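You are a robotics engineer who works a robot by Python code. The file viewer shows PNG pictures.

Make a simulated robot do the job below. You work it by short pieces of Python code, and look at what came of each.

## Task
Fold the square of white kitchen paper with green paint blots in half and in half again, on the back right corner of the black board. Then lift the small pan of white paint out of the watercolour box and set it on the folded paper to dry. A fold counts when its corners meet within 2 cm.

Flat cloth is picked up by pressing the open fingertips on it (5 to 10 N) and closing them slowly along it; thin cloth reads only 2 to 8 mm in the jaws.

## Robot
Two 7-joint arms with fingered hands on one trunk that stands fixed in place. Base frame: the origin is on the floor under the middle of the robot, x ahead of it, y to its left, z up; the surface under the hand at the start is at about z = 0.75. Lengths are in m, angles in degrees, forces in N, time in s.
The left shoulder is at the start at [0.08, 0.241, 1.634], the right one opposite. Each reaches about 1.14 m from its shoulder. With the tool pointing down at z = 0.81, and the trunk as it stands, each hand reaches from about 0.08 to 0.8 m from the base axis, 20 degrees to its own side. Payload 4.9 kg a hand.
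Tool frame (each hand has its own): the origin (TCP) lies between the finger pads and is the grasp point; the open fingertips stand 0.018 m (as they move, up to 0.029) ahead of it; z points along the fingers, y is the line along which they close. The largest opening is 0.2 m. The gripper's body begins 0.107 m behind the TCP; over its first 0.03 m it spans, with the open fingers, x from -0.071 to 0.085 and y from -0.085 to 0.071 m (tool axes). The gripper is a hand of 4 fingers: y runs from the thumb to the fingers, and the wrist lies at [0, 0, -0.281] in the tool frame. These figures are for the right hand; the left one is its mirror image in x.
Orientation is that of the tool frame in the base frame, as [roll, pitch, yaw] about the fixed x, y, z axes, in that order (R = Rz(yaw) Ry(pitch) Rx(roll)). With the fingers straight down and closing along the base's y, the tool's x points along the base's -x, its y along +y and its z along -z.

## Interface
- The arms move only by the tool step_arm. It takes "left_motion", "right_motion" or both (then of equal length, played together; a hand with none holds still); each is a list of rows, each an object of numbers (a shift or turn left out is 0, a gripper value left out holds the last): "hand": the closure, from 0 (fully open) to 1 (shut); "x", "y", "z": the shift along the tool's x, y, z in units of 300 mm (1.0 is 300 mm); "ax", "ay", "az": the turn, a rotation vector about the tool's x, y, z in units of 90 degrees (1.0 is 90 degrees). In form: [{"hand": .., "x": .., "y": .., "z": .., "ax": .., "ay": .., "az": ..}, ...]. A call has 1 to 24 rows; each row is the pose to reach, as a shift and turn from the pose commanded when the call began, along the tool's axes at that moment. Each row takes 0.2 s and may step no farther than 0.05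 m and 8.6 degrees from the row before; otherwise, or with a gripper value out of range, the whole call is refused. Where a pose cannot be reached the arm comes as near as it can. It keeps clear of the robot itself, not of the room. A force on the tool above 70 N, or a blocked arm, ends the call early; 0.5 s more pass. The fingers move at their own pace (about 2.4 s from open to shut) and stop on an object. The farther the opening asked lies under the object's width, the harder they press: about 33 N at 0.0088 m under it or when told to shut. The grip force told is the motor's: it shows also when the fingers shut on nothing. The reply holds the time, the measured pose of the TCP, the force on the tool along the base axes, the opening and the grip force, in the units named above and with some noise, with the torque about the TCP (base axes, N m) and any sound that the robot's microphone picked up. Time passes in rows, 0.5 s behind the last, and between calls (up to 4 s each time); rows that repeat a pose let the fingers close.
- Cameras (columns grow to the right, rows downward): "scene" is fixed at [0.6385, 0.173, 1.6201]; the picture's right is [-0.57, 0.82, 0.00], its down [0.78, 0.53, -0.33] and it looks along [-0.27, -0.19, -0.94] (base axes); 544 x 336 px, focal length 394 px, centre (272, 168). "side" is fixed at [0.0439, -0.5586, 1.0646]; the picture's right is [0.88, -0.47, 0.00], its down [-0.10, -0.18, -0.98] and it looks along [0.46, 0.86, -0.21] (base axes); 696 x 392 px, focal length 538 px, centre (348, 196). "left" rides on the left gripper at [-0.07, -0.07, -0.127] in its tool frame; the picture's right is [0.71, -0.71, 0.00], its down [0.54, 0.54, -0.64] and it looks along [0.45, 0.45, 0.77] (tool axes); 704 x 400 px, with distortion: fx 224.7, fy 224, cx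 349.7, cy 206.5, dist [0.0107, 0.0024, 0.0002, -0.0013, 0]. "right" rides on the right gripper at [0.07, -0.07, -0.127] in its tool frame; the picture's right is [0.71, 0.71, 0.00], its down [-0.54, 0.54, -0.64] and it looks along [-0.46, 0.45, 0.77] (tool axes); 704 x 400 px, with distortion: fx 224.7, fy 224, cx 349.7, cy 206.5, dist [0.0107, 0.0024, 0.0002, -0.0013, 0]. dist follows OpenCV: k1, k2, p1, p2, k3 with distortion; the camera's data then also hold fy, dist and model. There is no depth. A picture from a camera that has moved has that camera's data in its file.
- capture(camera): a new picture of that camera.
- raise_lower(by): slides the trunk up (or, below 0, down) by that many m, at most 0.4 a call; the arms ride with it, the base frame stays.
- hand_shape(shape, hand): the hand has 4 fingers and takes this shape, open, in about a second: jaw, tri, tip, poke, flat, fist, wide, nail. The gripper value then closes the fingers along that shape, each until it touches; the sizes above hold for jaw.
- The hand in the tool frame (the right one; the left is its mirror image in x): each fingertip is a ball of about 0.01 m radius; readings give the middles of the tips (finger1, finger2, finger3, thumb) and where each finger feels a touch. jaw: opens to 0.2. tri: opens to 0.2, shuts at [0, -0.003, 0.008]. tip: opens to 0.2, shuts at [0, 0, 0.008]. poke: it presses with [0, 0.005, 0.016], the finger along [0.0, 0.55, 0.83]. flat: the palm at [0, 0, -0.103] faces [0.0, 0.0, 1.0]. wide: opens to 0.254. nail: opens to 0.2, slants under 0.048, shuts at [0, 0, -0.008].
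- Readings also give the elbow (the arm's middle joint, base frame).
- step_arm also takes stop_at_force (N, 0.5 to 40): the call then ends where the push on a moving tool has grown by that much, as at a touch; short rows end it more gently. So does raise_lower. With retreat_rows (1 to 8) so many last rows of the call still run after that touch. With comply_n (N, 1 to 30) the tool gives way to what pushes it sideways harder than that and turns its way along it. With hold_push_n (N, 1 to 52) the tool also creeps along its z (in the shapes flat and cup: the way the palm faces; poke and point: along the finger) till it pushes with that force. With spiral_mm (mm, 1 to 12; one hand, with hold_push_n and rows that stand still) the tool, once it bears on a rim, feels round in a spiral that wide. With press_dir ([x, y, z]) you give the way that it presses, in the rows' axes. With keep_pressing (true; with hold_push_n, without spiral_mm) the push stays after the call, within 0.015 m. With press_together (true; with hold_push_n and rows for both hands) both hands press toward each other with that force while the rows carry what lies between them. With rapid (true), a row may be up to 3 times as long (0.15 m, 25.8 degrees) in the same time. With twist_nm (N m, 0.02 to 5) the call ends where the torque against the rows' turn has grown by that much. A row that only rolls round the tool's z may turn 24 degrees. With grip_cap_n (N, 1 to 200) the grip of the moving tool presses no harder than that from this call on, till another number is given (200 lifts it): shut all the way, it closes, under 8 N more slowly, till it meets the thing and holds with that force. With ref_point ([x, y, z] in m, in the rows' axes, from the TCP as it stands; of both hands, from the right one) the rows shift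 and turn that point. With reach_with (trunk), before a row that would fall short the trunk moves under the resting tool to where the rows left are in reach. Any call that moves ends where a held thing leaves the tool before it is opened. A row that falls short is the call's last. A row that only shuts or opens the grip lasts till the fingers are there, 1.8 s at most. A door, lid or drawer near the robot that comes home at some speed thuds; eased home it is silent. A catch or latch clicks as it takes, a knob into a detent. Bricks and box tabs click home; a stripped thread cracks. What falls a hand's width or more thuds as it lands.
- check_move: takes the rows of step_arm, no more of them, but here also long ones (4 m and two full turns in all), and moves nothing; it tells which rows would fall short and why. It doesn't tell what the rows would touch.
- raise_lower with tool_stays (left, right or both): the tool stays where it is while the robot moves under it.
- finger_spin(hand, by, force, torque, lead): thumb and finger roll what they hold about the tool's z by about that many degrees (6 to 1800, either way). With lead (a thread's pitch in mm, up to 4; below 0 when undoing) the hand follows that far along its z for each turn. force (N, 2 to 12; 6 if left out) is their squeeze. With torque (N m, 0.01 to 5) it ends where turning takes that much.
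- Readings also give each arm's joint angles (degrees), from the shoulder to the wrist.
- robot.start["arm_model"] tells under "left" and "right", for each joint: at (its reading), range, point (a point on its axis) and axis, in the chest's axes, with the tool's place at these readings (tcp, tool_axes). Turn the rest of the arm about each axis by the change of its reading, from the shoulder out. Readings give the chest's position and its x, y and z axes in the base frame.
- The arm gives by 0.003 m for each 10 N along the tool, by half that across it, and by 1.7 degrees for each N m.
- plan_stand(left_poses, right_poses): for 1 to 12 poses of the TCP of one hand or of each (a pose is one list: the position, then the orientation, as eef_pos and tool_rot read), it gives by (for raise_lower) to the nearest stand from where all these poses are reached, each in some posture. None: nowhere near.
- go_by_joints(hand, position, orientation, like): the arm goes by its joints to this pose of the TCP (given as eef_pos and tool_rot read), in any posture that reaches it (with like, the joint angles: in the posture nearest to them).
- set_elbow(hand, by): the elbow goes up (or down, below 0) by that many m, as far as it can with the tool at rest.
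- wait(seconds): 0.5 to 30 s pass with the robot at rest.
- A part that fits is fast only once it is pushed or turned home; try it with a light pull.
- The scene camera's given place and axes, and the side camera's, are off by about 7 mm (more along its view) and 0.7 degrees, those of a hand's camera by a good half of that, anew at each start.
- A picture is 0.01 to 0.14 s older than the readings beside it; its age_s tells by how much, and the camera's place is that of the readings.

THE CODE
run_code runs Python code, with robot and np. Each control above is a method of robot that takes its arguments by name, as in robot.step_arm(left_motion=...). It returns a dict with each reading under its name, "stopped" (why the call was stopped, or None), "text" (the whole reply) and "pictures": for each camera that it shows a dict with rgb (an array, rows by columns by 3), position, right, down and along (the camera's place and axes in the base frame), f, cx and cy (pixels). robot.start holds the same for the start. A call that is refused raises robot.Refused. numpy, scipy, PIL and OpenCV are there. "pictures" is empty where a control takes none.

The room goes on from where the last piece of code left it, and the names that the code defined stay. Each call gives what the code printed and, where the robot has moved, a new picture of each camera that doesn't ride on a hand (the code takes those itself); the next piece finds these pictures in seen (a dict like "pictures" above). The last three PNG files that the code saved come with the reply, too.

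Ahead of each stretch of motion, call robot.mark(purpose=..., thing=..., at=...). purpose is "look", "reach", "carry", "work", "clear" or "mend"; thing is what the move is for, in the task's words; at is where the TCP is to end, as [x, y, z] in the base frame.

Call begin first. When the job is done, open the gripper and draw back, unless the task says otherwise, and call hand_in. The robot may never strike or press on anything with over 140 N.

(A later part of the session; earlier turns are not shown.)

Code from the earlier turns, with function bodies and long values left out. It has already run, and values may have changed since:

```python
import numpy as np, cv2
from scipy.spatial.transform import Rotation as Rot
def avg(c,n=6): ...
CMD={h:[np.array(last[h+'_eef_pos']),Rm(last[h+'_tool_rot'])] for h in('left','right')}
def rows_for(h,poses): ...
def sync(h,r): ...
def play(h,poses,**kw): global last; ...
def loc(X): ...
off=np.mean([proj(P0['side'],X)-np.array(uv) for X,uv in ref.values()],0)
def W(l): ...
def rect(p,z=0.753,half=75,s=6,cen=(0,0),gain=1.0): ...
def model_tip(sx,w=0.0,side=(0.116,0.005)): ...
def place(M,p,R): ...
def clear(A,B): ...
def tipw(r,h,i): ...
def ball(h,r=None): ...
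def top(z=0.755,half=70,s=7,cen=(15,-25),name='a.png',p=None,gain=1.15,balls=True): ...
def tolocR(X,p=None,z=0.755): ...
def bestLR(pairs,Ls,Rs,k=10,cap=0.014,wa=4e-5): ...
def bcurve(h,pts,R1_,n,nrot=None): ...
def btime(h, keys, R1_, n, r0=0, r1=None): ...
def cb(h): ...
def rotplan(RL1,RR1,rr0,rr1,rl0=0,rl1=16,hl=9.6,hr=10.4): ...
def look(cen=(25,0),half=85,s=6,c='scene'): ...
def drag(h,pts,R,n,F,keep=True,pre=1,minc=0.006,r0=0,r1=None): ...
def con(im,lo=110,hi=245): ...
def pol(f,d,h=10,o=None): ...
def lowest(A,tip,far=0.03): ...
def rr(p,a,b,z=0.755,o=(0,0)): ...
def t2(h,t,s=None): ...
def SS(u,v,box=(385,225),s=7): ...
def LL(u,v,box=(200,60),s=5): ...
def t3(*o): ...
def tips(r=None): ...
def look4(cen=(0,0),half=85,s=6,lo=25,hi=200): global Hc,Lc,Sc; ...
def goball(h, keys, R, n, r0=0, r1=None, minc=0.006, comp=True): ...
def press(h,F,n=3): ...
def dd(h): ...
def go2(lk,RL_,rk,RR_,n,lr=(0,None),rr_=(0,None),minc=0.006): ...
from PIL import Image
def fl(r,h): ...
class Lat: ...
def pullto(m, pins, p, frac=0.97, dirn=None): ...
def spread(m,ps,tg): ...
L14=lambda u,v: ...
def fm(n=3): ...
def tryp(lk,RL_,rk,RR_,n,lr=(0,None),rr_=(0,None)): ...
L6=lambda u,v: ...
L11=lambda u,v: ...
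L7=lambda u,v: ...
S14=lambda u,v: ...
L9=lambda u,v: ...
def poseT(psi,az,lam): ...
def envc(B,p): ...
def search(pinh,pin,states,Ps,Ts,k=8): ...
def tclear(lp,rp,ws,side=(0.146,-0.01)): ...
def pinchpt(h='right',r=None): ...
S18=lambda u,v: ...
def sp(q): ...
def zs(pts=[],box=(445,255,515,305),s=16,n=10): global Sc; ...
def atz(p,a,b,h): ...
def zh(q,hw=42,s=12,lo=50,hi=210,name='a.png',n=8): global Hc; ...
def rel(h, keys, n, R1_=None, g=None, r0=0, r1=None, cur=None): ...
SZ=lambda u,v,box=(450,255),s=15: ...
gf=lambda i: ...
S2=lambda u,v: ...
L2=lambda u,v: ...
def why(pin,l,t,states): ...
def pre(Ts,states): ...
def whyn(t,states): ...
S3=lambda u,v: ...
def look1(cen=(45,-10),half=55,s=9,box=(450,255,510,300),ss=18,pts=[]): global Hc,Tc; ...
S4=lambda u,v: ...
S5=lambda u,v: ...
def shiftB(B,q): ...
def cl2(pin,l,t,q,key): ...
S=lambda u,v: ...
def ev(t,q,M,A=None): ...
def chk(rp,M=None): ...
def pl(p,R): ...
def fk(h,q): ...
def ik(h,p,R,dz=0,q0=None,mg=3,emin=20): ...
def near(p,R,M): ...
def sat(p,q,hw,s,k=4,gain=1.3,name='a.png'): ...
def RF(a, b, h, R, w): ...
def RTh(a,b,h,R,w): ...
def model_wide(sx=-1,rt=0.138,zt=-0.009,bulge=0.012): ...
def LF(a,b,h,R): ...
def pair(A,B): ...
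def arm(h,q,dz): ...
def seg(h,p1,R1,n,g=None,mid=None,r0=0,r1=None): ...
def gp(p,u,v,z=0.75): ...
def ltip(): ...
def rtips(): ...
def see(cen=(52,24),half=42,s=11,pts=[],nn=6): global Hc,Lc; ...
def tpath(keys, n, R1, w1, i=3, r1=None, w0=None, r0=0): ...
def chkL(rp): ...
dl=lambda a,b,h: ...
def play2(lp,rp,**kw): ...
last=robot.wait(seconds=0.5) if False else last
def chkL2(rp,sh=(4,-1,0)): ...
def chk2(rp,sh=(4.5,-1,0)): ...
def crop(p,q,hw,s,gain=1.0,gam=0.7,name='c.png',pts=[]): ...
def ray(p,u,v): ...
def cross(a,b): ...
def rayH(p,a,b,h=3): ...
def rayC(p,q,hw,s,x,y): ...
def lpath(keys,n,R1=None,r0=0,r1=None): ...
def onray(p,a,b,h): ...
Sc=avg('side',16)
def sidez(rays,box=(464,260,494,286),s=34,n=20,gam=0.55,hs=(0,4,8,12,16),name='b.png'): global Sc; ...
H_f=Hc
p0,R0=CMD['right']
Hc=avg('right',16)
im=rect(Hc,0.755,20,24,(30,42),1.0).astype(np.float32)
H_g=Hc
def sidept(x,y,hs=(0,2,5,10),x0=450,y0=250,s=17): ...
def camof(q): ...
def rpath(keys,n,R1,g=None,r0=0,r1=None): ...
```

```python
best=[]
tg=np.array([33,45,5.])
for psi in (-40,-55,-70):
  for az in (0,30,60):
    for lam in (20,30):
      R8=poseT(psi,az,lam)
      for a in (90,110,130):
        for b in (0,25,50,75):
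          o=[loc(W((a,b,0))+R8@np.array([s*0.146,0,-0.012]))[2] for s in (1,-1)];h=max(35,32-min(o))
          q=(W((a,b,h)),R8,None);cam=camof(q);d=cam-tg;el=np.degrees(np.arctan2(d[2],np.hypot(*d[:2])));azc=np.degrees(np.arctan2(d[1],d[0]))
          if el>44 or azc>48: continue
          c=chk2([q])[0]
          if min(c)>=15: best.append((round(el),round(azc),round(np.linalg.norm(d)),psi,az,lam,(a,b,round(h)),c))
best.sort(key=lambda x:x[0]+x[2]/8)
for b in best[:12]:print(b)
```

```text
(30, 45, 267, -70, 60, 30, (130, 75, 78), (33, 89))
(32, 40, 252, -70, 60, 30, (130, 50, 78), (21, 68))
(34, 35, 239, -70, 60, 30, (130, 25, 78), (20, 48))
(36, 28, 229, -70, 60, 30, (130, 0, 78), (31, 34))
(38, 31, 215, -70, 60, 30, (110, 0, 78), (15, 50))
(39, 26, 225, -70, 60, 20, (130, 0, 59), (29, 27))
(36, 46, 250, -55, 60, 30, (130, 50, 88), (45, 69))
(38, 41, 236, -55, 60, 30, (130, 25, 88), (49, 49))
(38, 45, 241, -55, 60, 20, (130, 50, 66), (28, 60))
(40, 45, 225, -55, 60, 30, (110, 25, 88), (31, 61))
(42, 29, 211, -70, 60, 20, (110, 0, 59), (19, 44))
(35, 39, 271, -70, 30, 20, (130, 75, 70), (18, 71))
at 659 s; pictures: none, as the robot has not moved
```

```python
best=[]
for psi in (10,0,-15,-30):
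  for az in (75,90,110,130):
    for lam in (20,28,35):
      R8=poseT(psi,az,lam)
      for a in (85,100,115):
        for b in (55,70,85,100):
          o=[loc(W((a,b,0))+R8@np.array([s*0.146,0,-0.012]))[2] for s in (1,-1)];h=max(35,36-min(o))
          q=(W((a,b,h)),R8,None);cam=camof(q);d=cam-tg;el=np.degrees(np.arctan2(d[2],np.hypot(*d[:2])));azc=np.degrees(np.arctan2(d[1],d[0]))
          if el>36 or not 62<azc<100: continue
          # sight line against the hand's own fingers
          B=place(model_tip(1,0.006,(0.146,-0.012)),q[0],q[1]);P=np.array([W(tg+(cam-tg)*t) for t in np.linspace(0,0.8,25)]);sl=round(clear(np.c_[P,np.zeros(25)],B)*1000)
          dt=R8.T@(W(tg)-W(cam));dt/=np.linalg.norm(dt);al=np.array([-0.46,0.45,0.77]);rt=np.array([0.71,0.71,0]);dn=np.array([-0.54,0.54,-0.64]);u,v=dt@rt/(dt@al),dt@dn/(dt@al)
          c=chk2([q])[0]
          if min(c)>=20 and sl>=12 and abs(u)<1.3 and abs(v)<0.75: best.append((round(el),round(azc),round(np.linalg.norm(d)),psi,az,lam,(a,b,round(h)),c,sl,round(u,2),round(v,2)))
best.sort(key=lambda x:x[0]+x[2]/8)
for b in best[:10]:print(b)
```

```text
(32, 83, 194, -30, 130, 35, (115, 70, 55), (31, 104), 15, np.float64(-0.57), np.float64(-0.19))
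(34, 88, 181, -30, 130, 35, (100, 55, 55), (24, 100), 15, np.float64(-0.48), np.float64(-0.25))
(34, 82, 182, -30, 130, 35, (115, 55, 55), (37, 91), 19, np.float64(-0.59), np.float64(-0.25))
(32, 96, 218, -15, 130, 35, (100, 100, 74), (53, 128), 21, np.float64(-0.49), np.float64(-0.32))
(35, 81, 196, -30, 130, 28, (115, 70, 49), (35, 101), 12, np.float64(-0.54), np.float64(-0.17))
(33, 91, 217, -15, 130, 35, (115, 100, 74), (66, 114), 24, np.float64(-0.58), np.float64(-0.34))
(35, 91, 205, -15, 130, 35, (115, 85, 74), (69, 111), 27, np.float64(-0.58), np.float64(-0.39))
(31, 84, 237, -30, 110, 35, (100, 100, 80), (32, 136), 19, np.float64(-0.39), np.float64(-0.3))
(35, 96, 206, -15, 130, 35, (100, 85, 74), (56, 125), 24, np.float64(-0.48), np.float64(-0.36))
(33, 88, 223, -30, 110, 35, (85, 85, 80), (24, 132), 21, np.float64(-0.32), np.float64(-0.33))
at 659 s; pictures: none, as the robot has not moved
```

```python
for psi,az,lam,T_ in [(-30,120,33,(115,70,62)),(-25,110,32,(110,85,72)),(-20,100,30,(105,90,78))]:
    R8=poseT(psi,az,lam)
    rp=rpath([(8,T_)],8,R8)
    q=rp[-1];txt=robot.check_move(right_motion=rows_for('right',rp))['text']
    cl=min(min(c) for c in chk2(rp));hs=min(loc(r_[0]+r_[1]@np.array([s*0.146,0,-0.012]))[2] for r_ in rp for s in (1,-1))
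    print(psi,az,lam,camof(q),cl,round(hs),txt[:120])
    if 'every row' in txt and cl>=20 and hs>=32: break
robot.mark(purpose='look',thing='kitchen paper',at=[float(x) for x in rp[-1][0]])
play('right',rp)
Hc=avg('right',20);print(np.round(loc(np.array(Hc['position']))))
crop(Hc,(36,45,8),36,14,gain=1.15,gam=0.6,name='a.png',pts=[(33,44,0),(40,56,20),(59,60,6),(11,54,6)])
```

```text
-30 120 33 [ 63. 212. 116.] 42 32 right hand would fall short: row 4, 5, 6, 7, 8 (row 4: the arm is stretched; short by 0.002 m and 4.0 degrees; the last 
-25 110 32 [ 58. 227. 127.] 53 27 right hand would fall short: row 4, 5, 6, 7, 8 (row 4: the arm is stretched; short by 0.003 m and 8.0 degrees; the last 
-20 100 30 [ 54. 230. 140.] 58 25 right hand would fall short: row 4, 5, 6, 7, 8 (row 4: the arm is stretched; short by 0.003 m and 7.0 degrees; the last 
t 660.7 stopped None | pos [0.7344, 0.1005, 0.8091] rot [173.4, 8.0, 44.4] F [0.2, 0.7, -0.4] w 0.0036 gf 0.1
[ 43. 194. 163.]
at 661 s; pictures: scene, side, a.png
```

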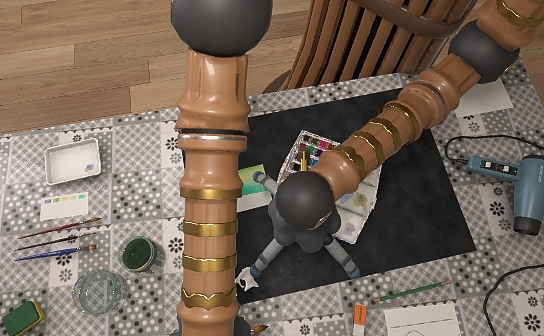

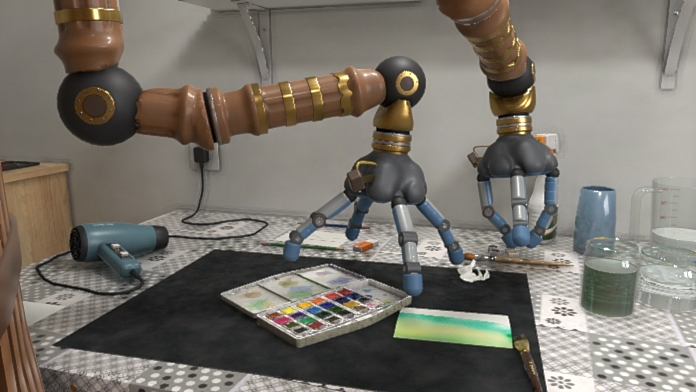

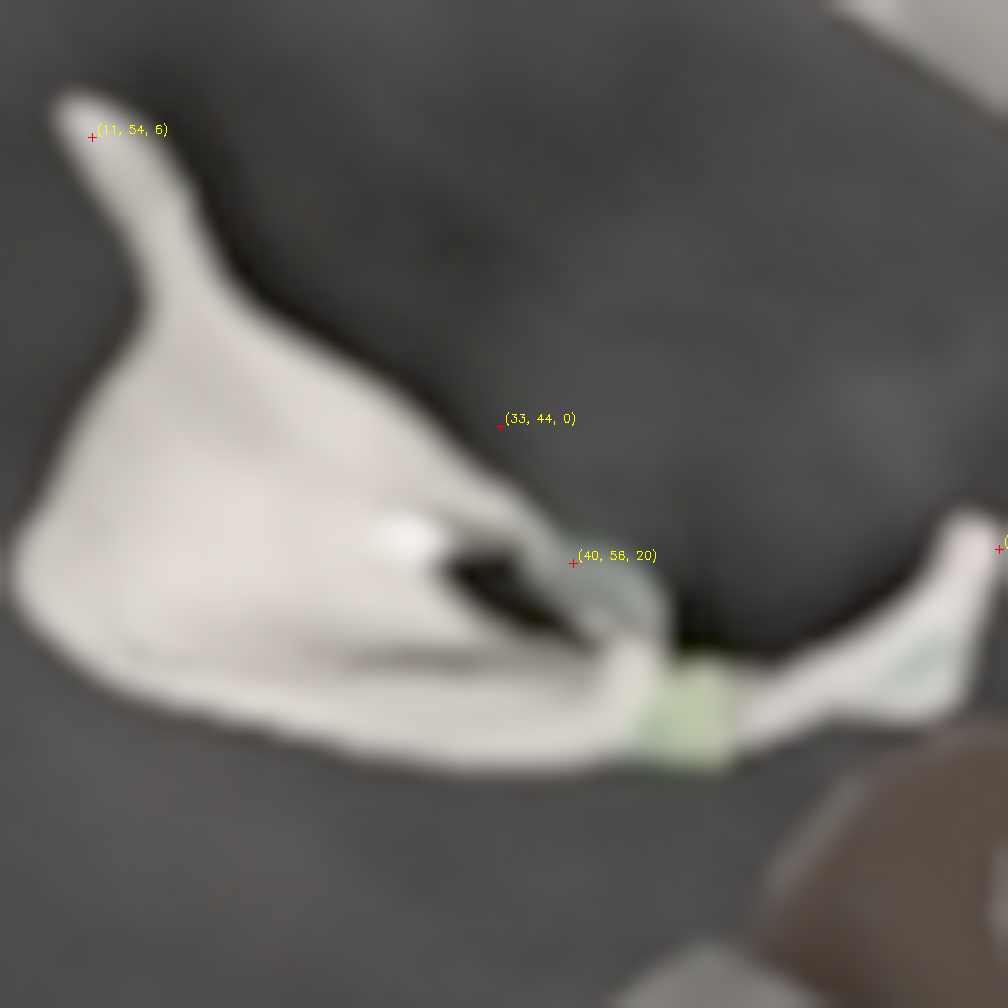

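```python
sync('right',last)
rp=lpath([(3,(20,28,30)),(5,(22.5,28.5,20)),(7,(22.5,28.5,12)),(10,(20,27.6,1.5))],11)
robot.mark(purpose='work',thing='kitchen paper',at=[float(x) for x in rp[-1][0]])
play('left',rp)
print(ltip(),last['left_ft_force'],[np.round(loc(tipw(last,'left',i))) for i in range(4)])
Hc=avg('right',16);print(np.round(loc(np.array(Hc['position']))))
crop(Hc,(36,45,8),36,14,gain=1.15,gam=0.6,name='a.png',pts=[(33,44,0),(40,56,20),(59,60,6),(11,54,6)])
Lc=avg('left',8);crop(Lc,(36,44,6),32,16,gain=1.1)
zs([],box=(450,245,510,290),s=17,n=8)
```

```text
t 663.3 stopped None | pos [0.4788, 0.132, 0.7622] rot [-175.7, 0.0, 78.7] F [-1.4, 1.0, 9.2] w 0.2531 gf 0.2
[22.6 29.8  9.4] [-1.4, 1.0, 9.2] [array([ -36., -158.,   19.]), array([23., 30.,  9.]), array([-165.,   85.,   19.]), array([-220., -100.,   33.])]
[ 43. 194. 163.]
at 663 s; pictures: scene, side, a.png, c.png, b.png
```

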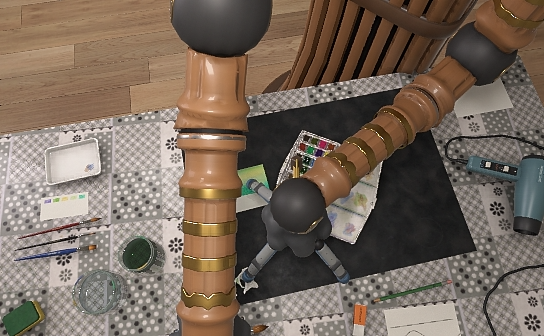

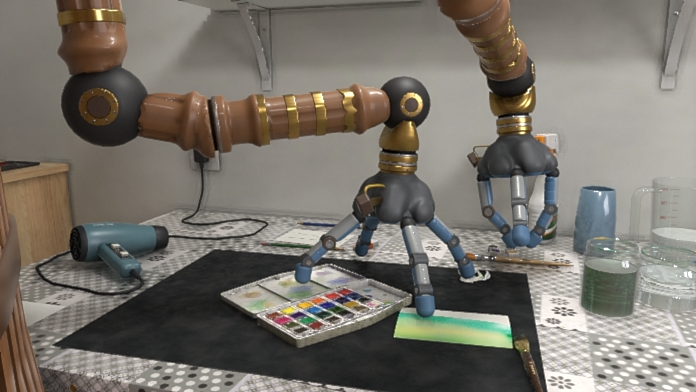

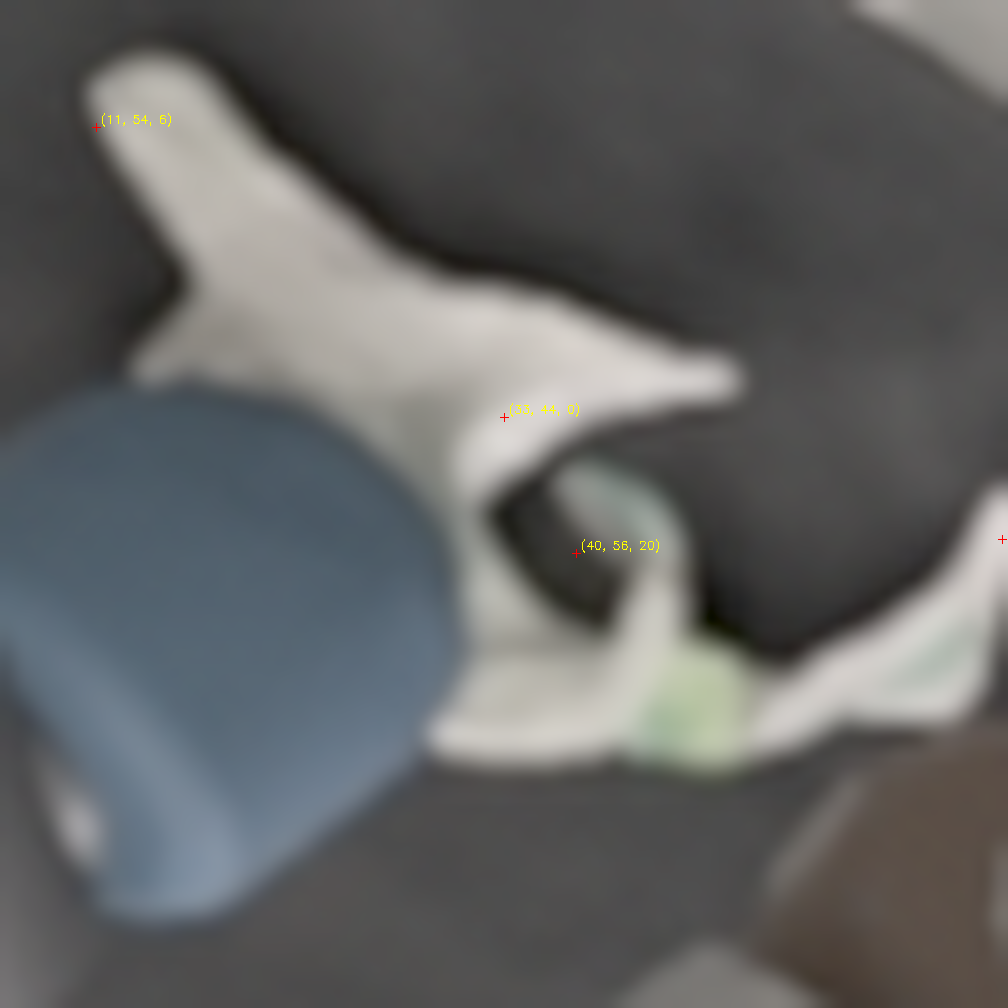

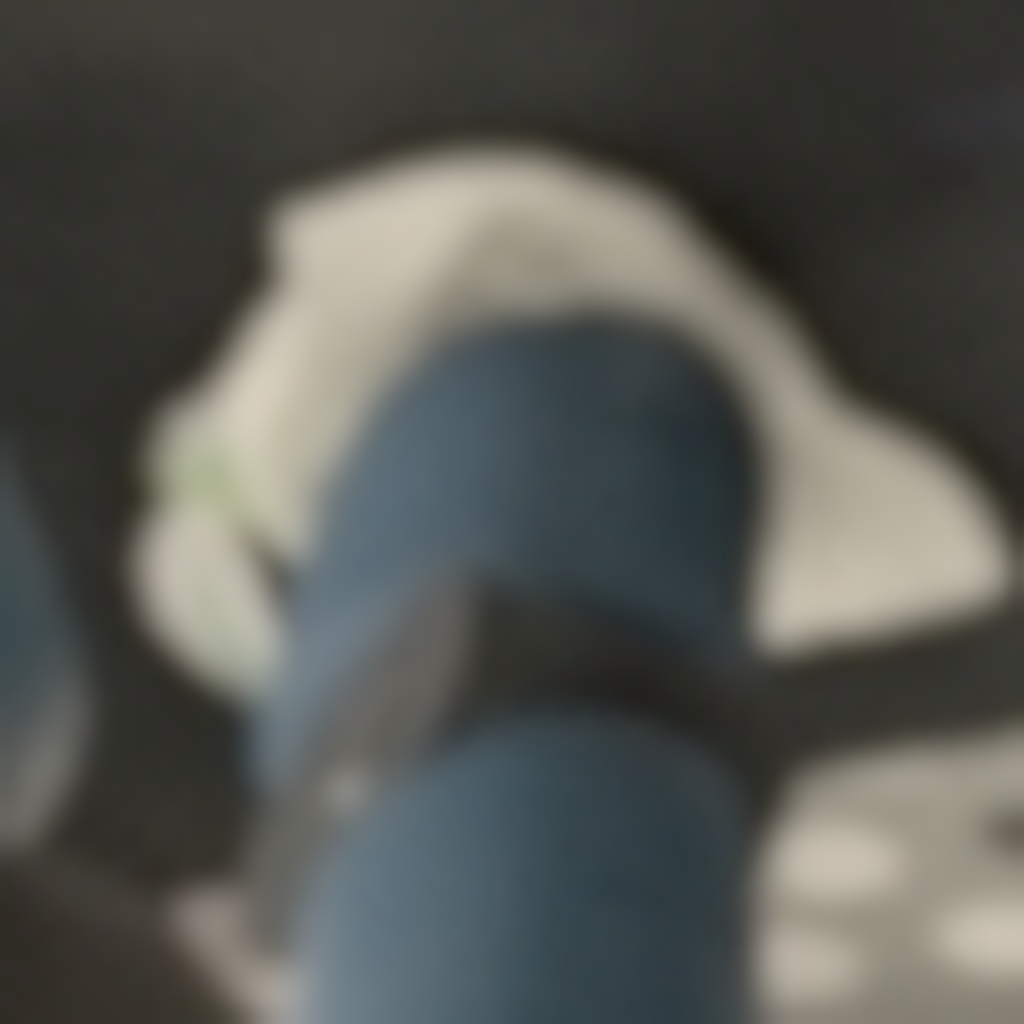

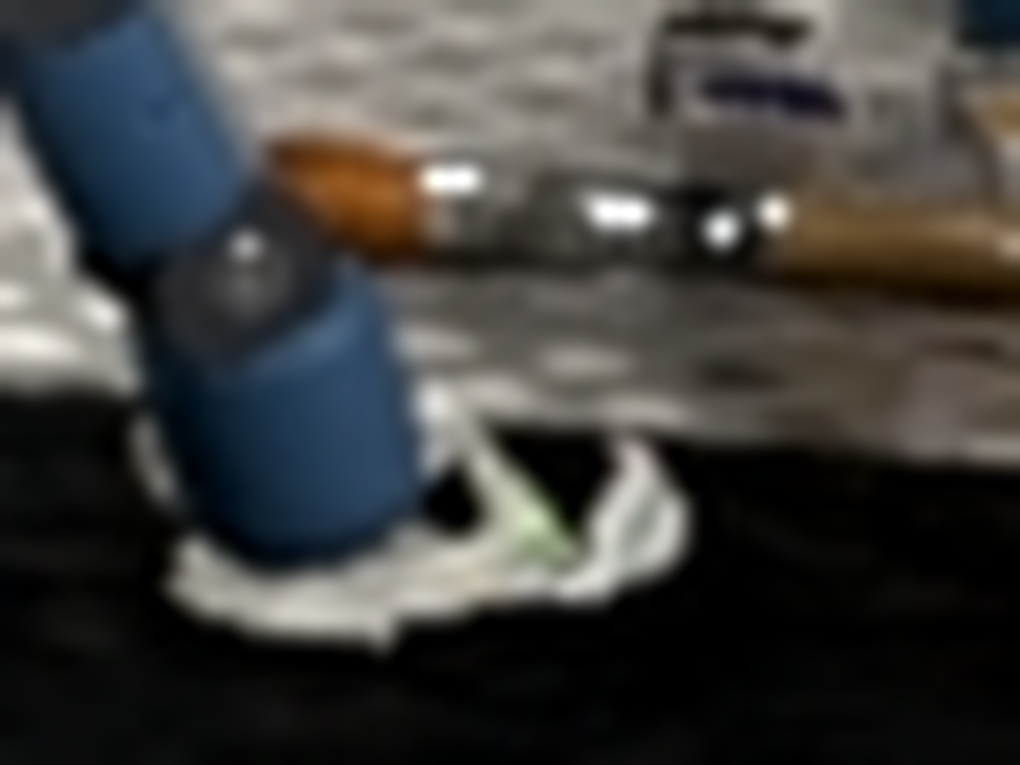

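```python
H_h=Hc
R7=poseT(-20,-20,-3.5)
rp=tpath([(7,(84,22,44))],7,R7,0.03)
print(chk2(rp,(4,-0.5,0)))
robot.mark(purpose='reach',thing='kitchen paper',at=[float(x) for x in rp[-1][0]])
play('right',rp)
print(rtips(),ltip(),last['left_ft_force'])
Hc=avg('right',12);top(cen=(40,42),half=32,s=15);print(np.round(loc(np.array(Hc['position']))))
im=rect(Hc,0.755,18,27,(34,52),1.0).astype(np.float32);g=im.mean(2,keepdims=True)
Image.fromarray(np.clip((g+(im-g)*3-110)*2.4,0,255).astype(np.uint8)).save('c.png')
```

```text
[(78, 71), (69, 76), (60, 82), (52, 74), (44, 61), (38, 48), (33, 37)]
t 665.4 stopped None | pos [0.6687, 0.0395, 0.8057] rot [176.8, -0.2, 31.0] F [-0.7, 0.5, 0.1] w 0.0317 gf 0.1
(array([81.1, 21.2, 44. ]), array([128.2,   3.7,  47.4])) [22.6 30.1  9.2] [-0.7, 2.0, 8.5]
[ 57. 102. 176.]
at 665 s; pictures: scene, side, a.png, c.png
```

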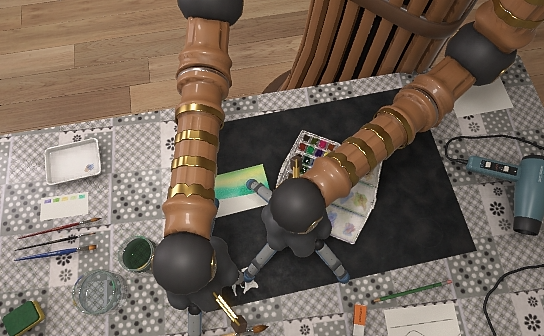

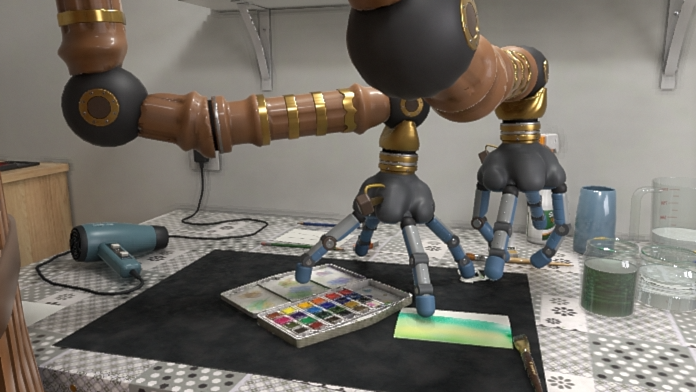

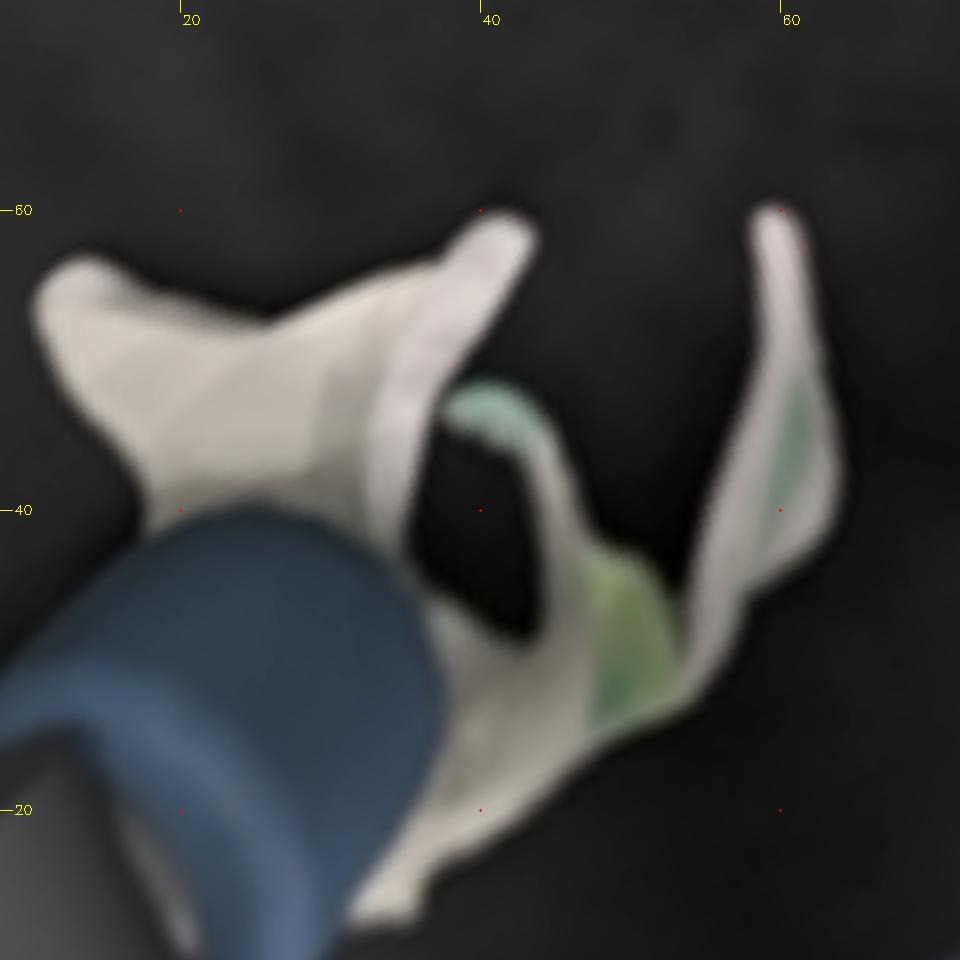

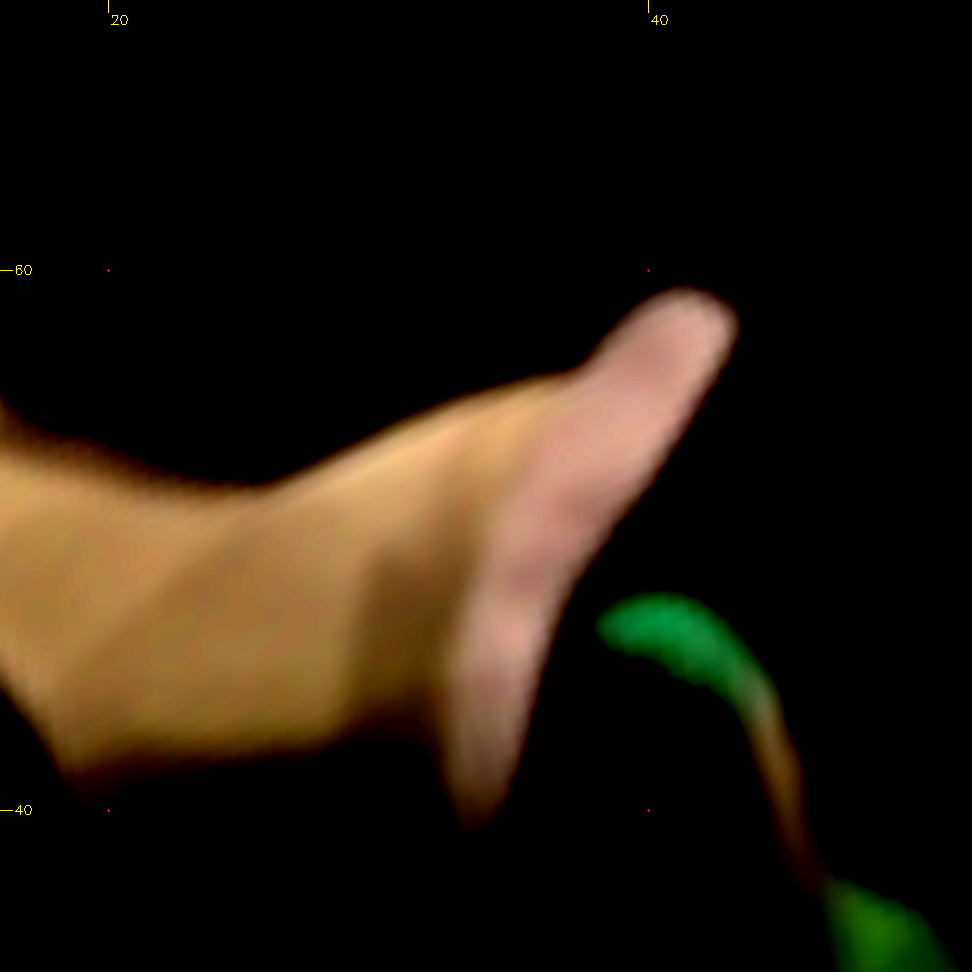

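```python
p0,R0=CMD['left'];ct=loc(p0+R0@np.array([0,0.137,-0.009]));print(ct)
rp=lpath([(2,(22,28.8,10)),(3,(22.3,29,17)),(5,(19.5,17,21)),(7,(19,15,13)),(10,(16.3,14,1))],11)
robot.mark(purpose='work',thing='kitchen paper',at=[float(x) for x in rp[-1][0]])
play('left',rp)
print(ltip(),last['left_ft_force'],[np.round(loc(tipw(last,'left',i))) for i in range(4)])
Hc=avg('right',8);top(cen=(38,36),half=34,s=14)
Lc=avg('left',8);crop(Lc,(30,30,6),32,16,gain=1.1)
sidez([],box=(458,252,498,288),s=25,n=8)
```

```text
[20.  27.6  1.5]
t 667.8 stopped None | pos [0.468, 0.1222, 0.7625] rot [-175.6, 0.0, 78.6] F [-0.9, 0.8, 10.9] w 0.253 gf 0.1
[19.9 13.8  9. ] [-0.9, 0.8, 10.9] [array([ -38., -172.,   19.]), array([20., 14.,  9.]), array([-167.,   71.,   20.]), array([-222., -114.,   33.])]
at 668 s; pictures: scene, side, a.png, c.png, b.png
```

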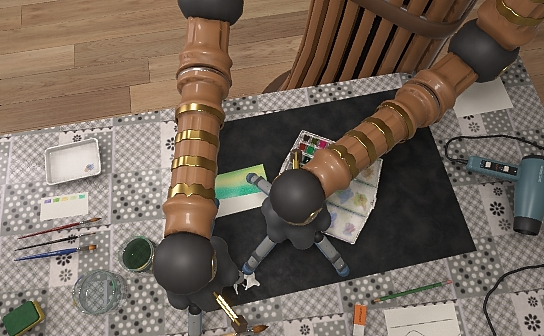

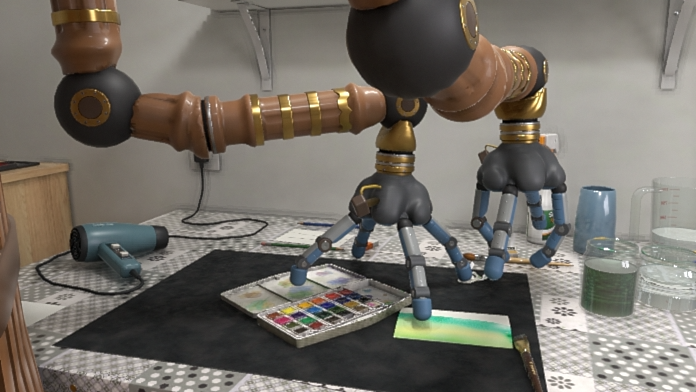

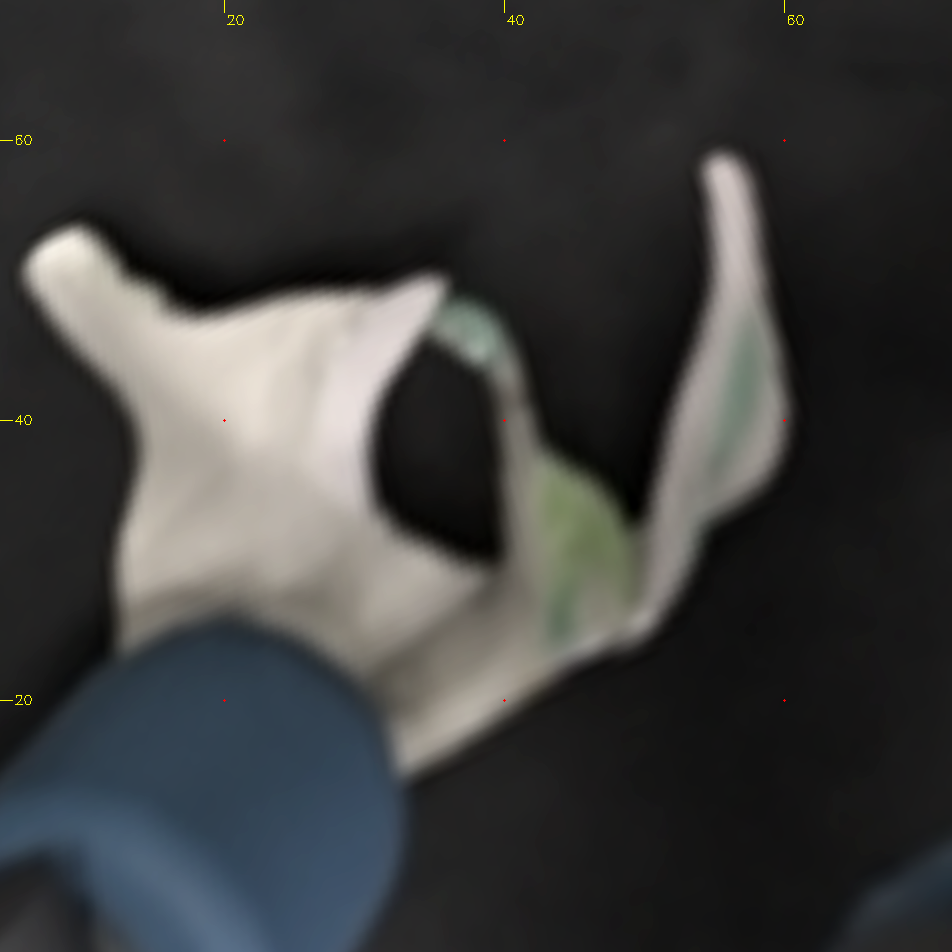

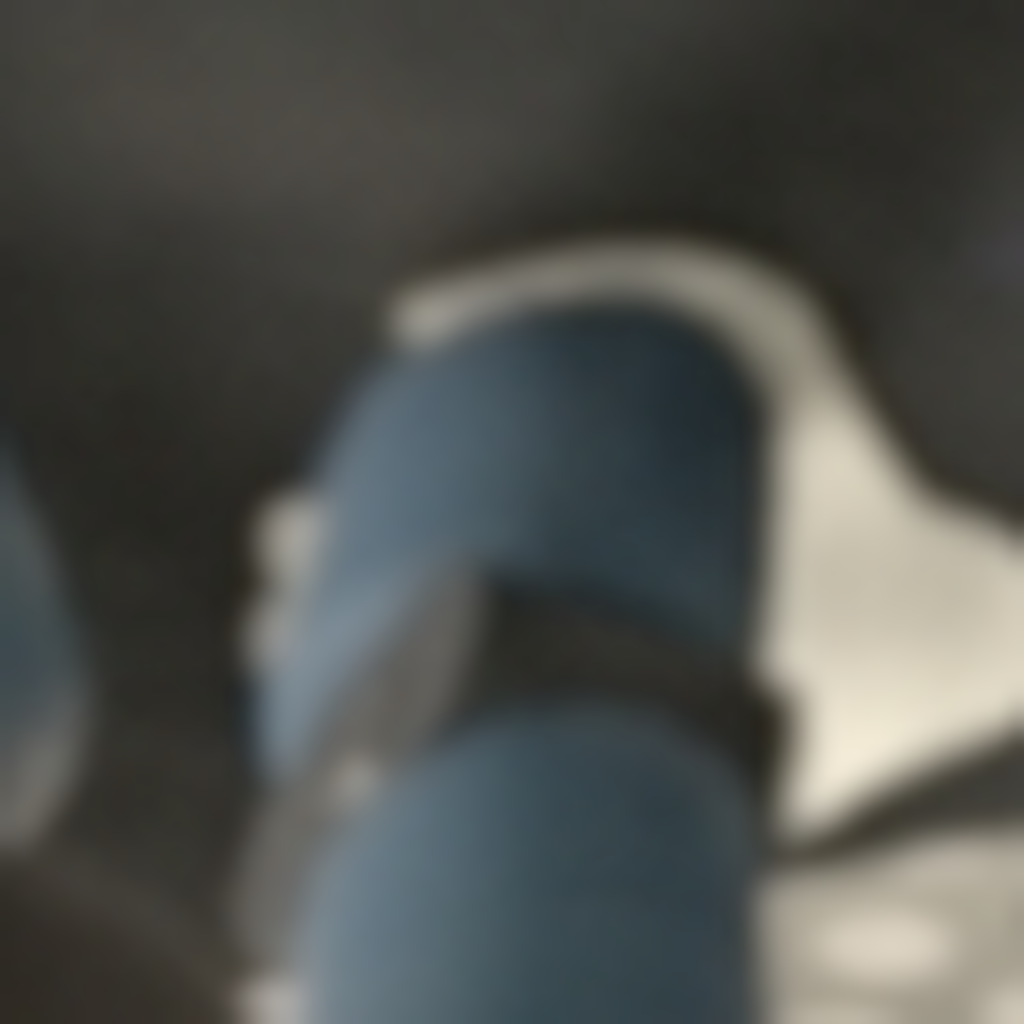

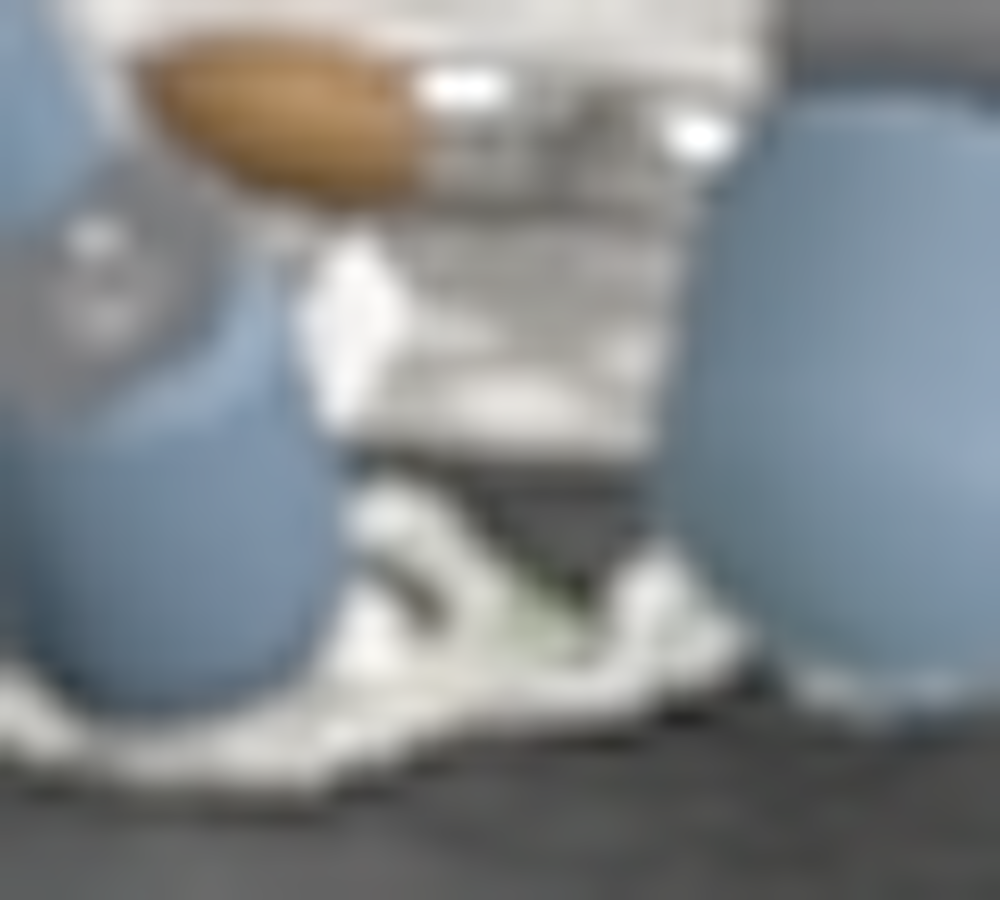

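```python
import time
Hc=avg('scene',10)
top(cen=(35,35),half=50,s=9)
PR=avg('right',6);PL=avg('left',6)
crop(PR,(33,38,5),70,7,name='c.png')
crop(PL,(33,38,5),70,7,name='b.png')
print(rtips(),ltip(),last['left_force'] if 'left_force' in last else last.keys())
```

```text
(array([80.6, 21. , 44.2]), array([127.8,   3.5,  47.6])) [19.9 13.8  9. ] dict_keys(['stopped', 'text', 't', 'left_eef_pos', 'left_tool_rot', 'left_ft_force', 'left_torque', 'left_grip_width', 'left_finger_force', 'left_shape', 'left_fingertips', 'left_joint angles', 'left_elbow', 'right_eef_pos', 'right_tool_rot', 'right_ft_force', 'right_torque', 'right_grip_width', 'right_finger_force', 'right_shape', 'right_fingertips', 'right_joint angles', 'right_elbow', "left joints allow a turn about the tool's z of", 'trunk travel left (down, up)', 'chest position', 'chest axes', 'stops so far', 'pictures'])
at 668 s; pictures: a.png, c.png, b.png
```

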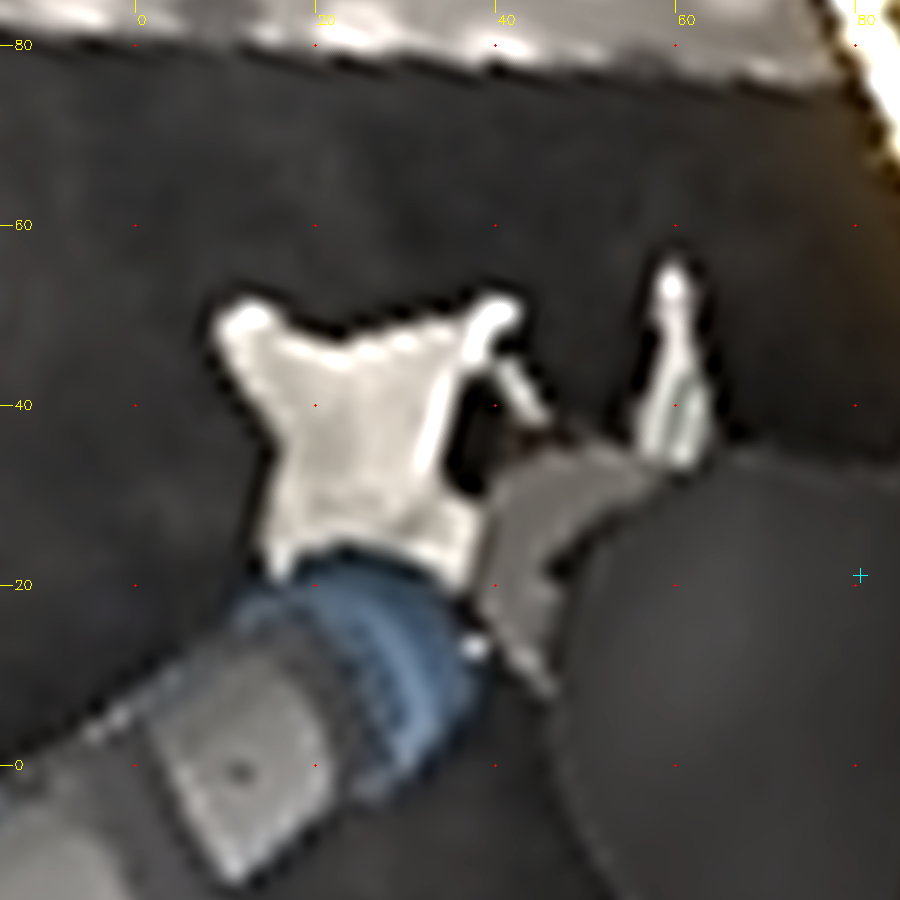

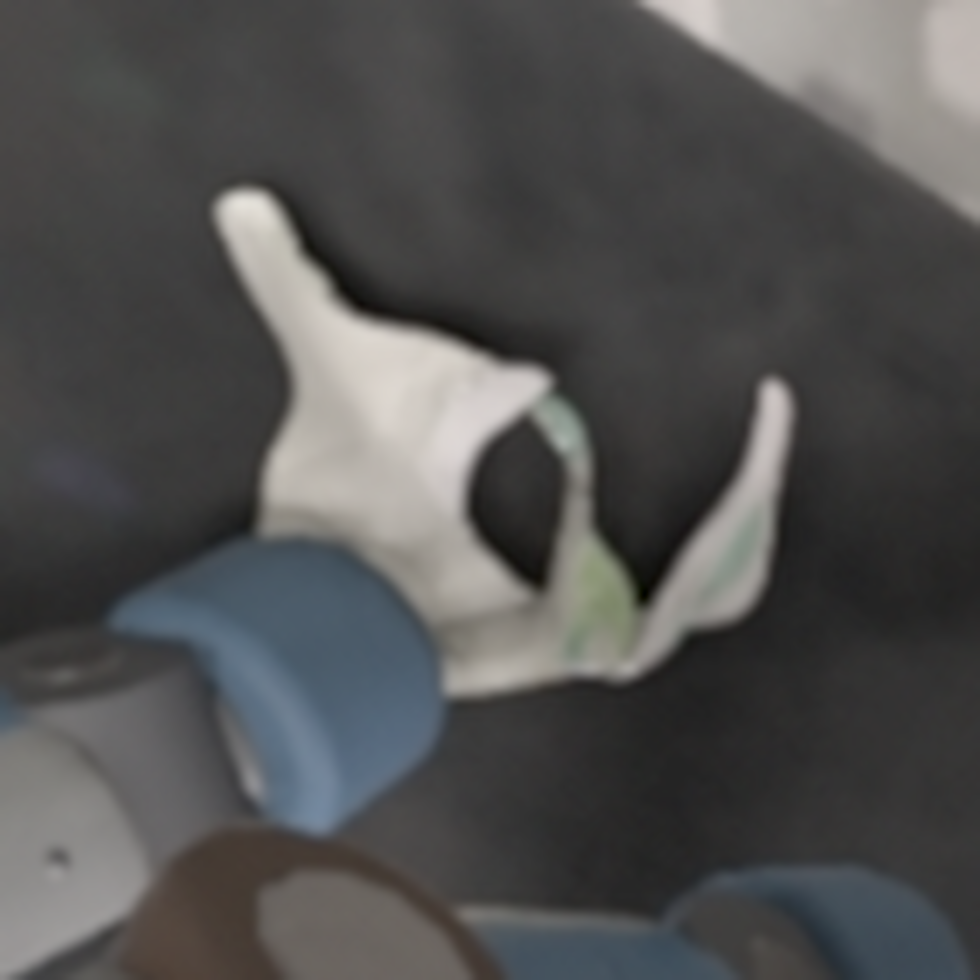

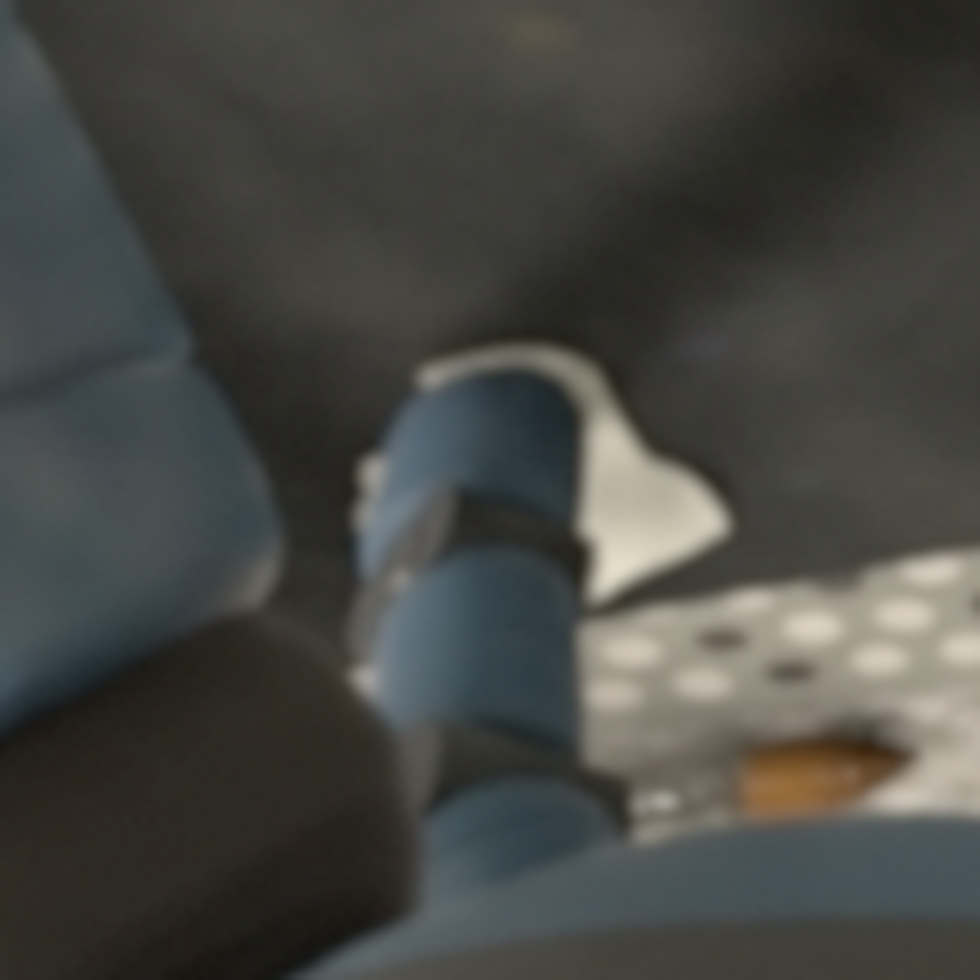

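```python
top(cen=(35,35),half=45,s=10,p=PR,name='a.png',gain=1.0)
zs(pts=[(38,55,18),(55.5,59,3),(7,52,3),(46,24,3)])
Image.fromarray(cv2.resize(Hc['rgb'],None,fx=2,fy=2,interpolation=cv2.INTER_LANCZOS4)).save('c.png')
print(loc(np.array(PR['position'])),loc(np.array(Hc['position'])))
```

```text
[ 56.5257 101.8957 176.5   ] [ -3.1574  96.9538 868.1   ]
at 668 s; pictures: a.png, b.png, c.png
```

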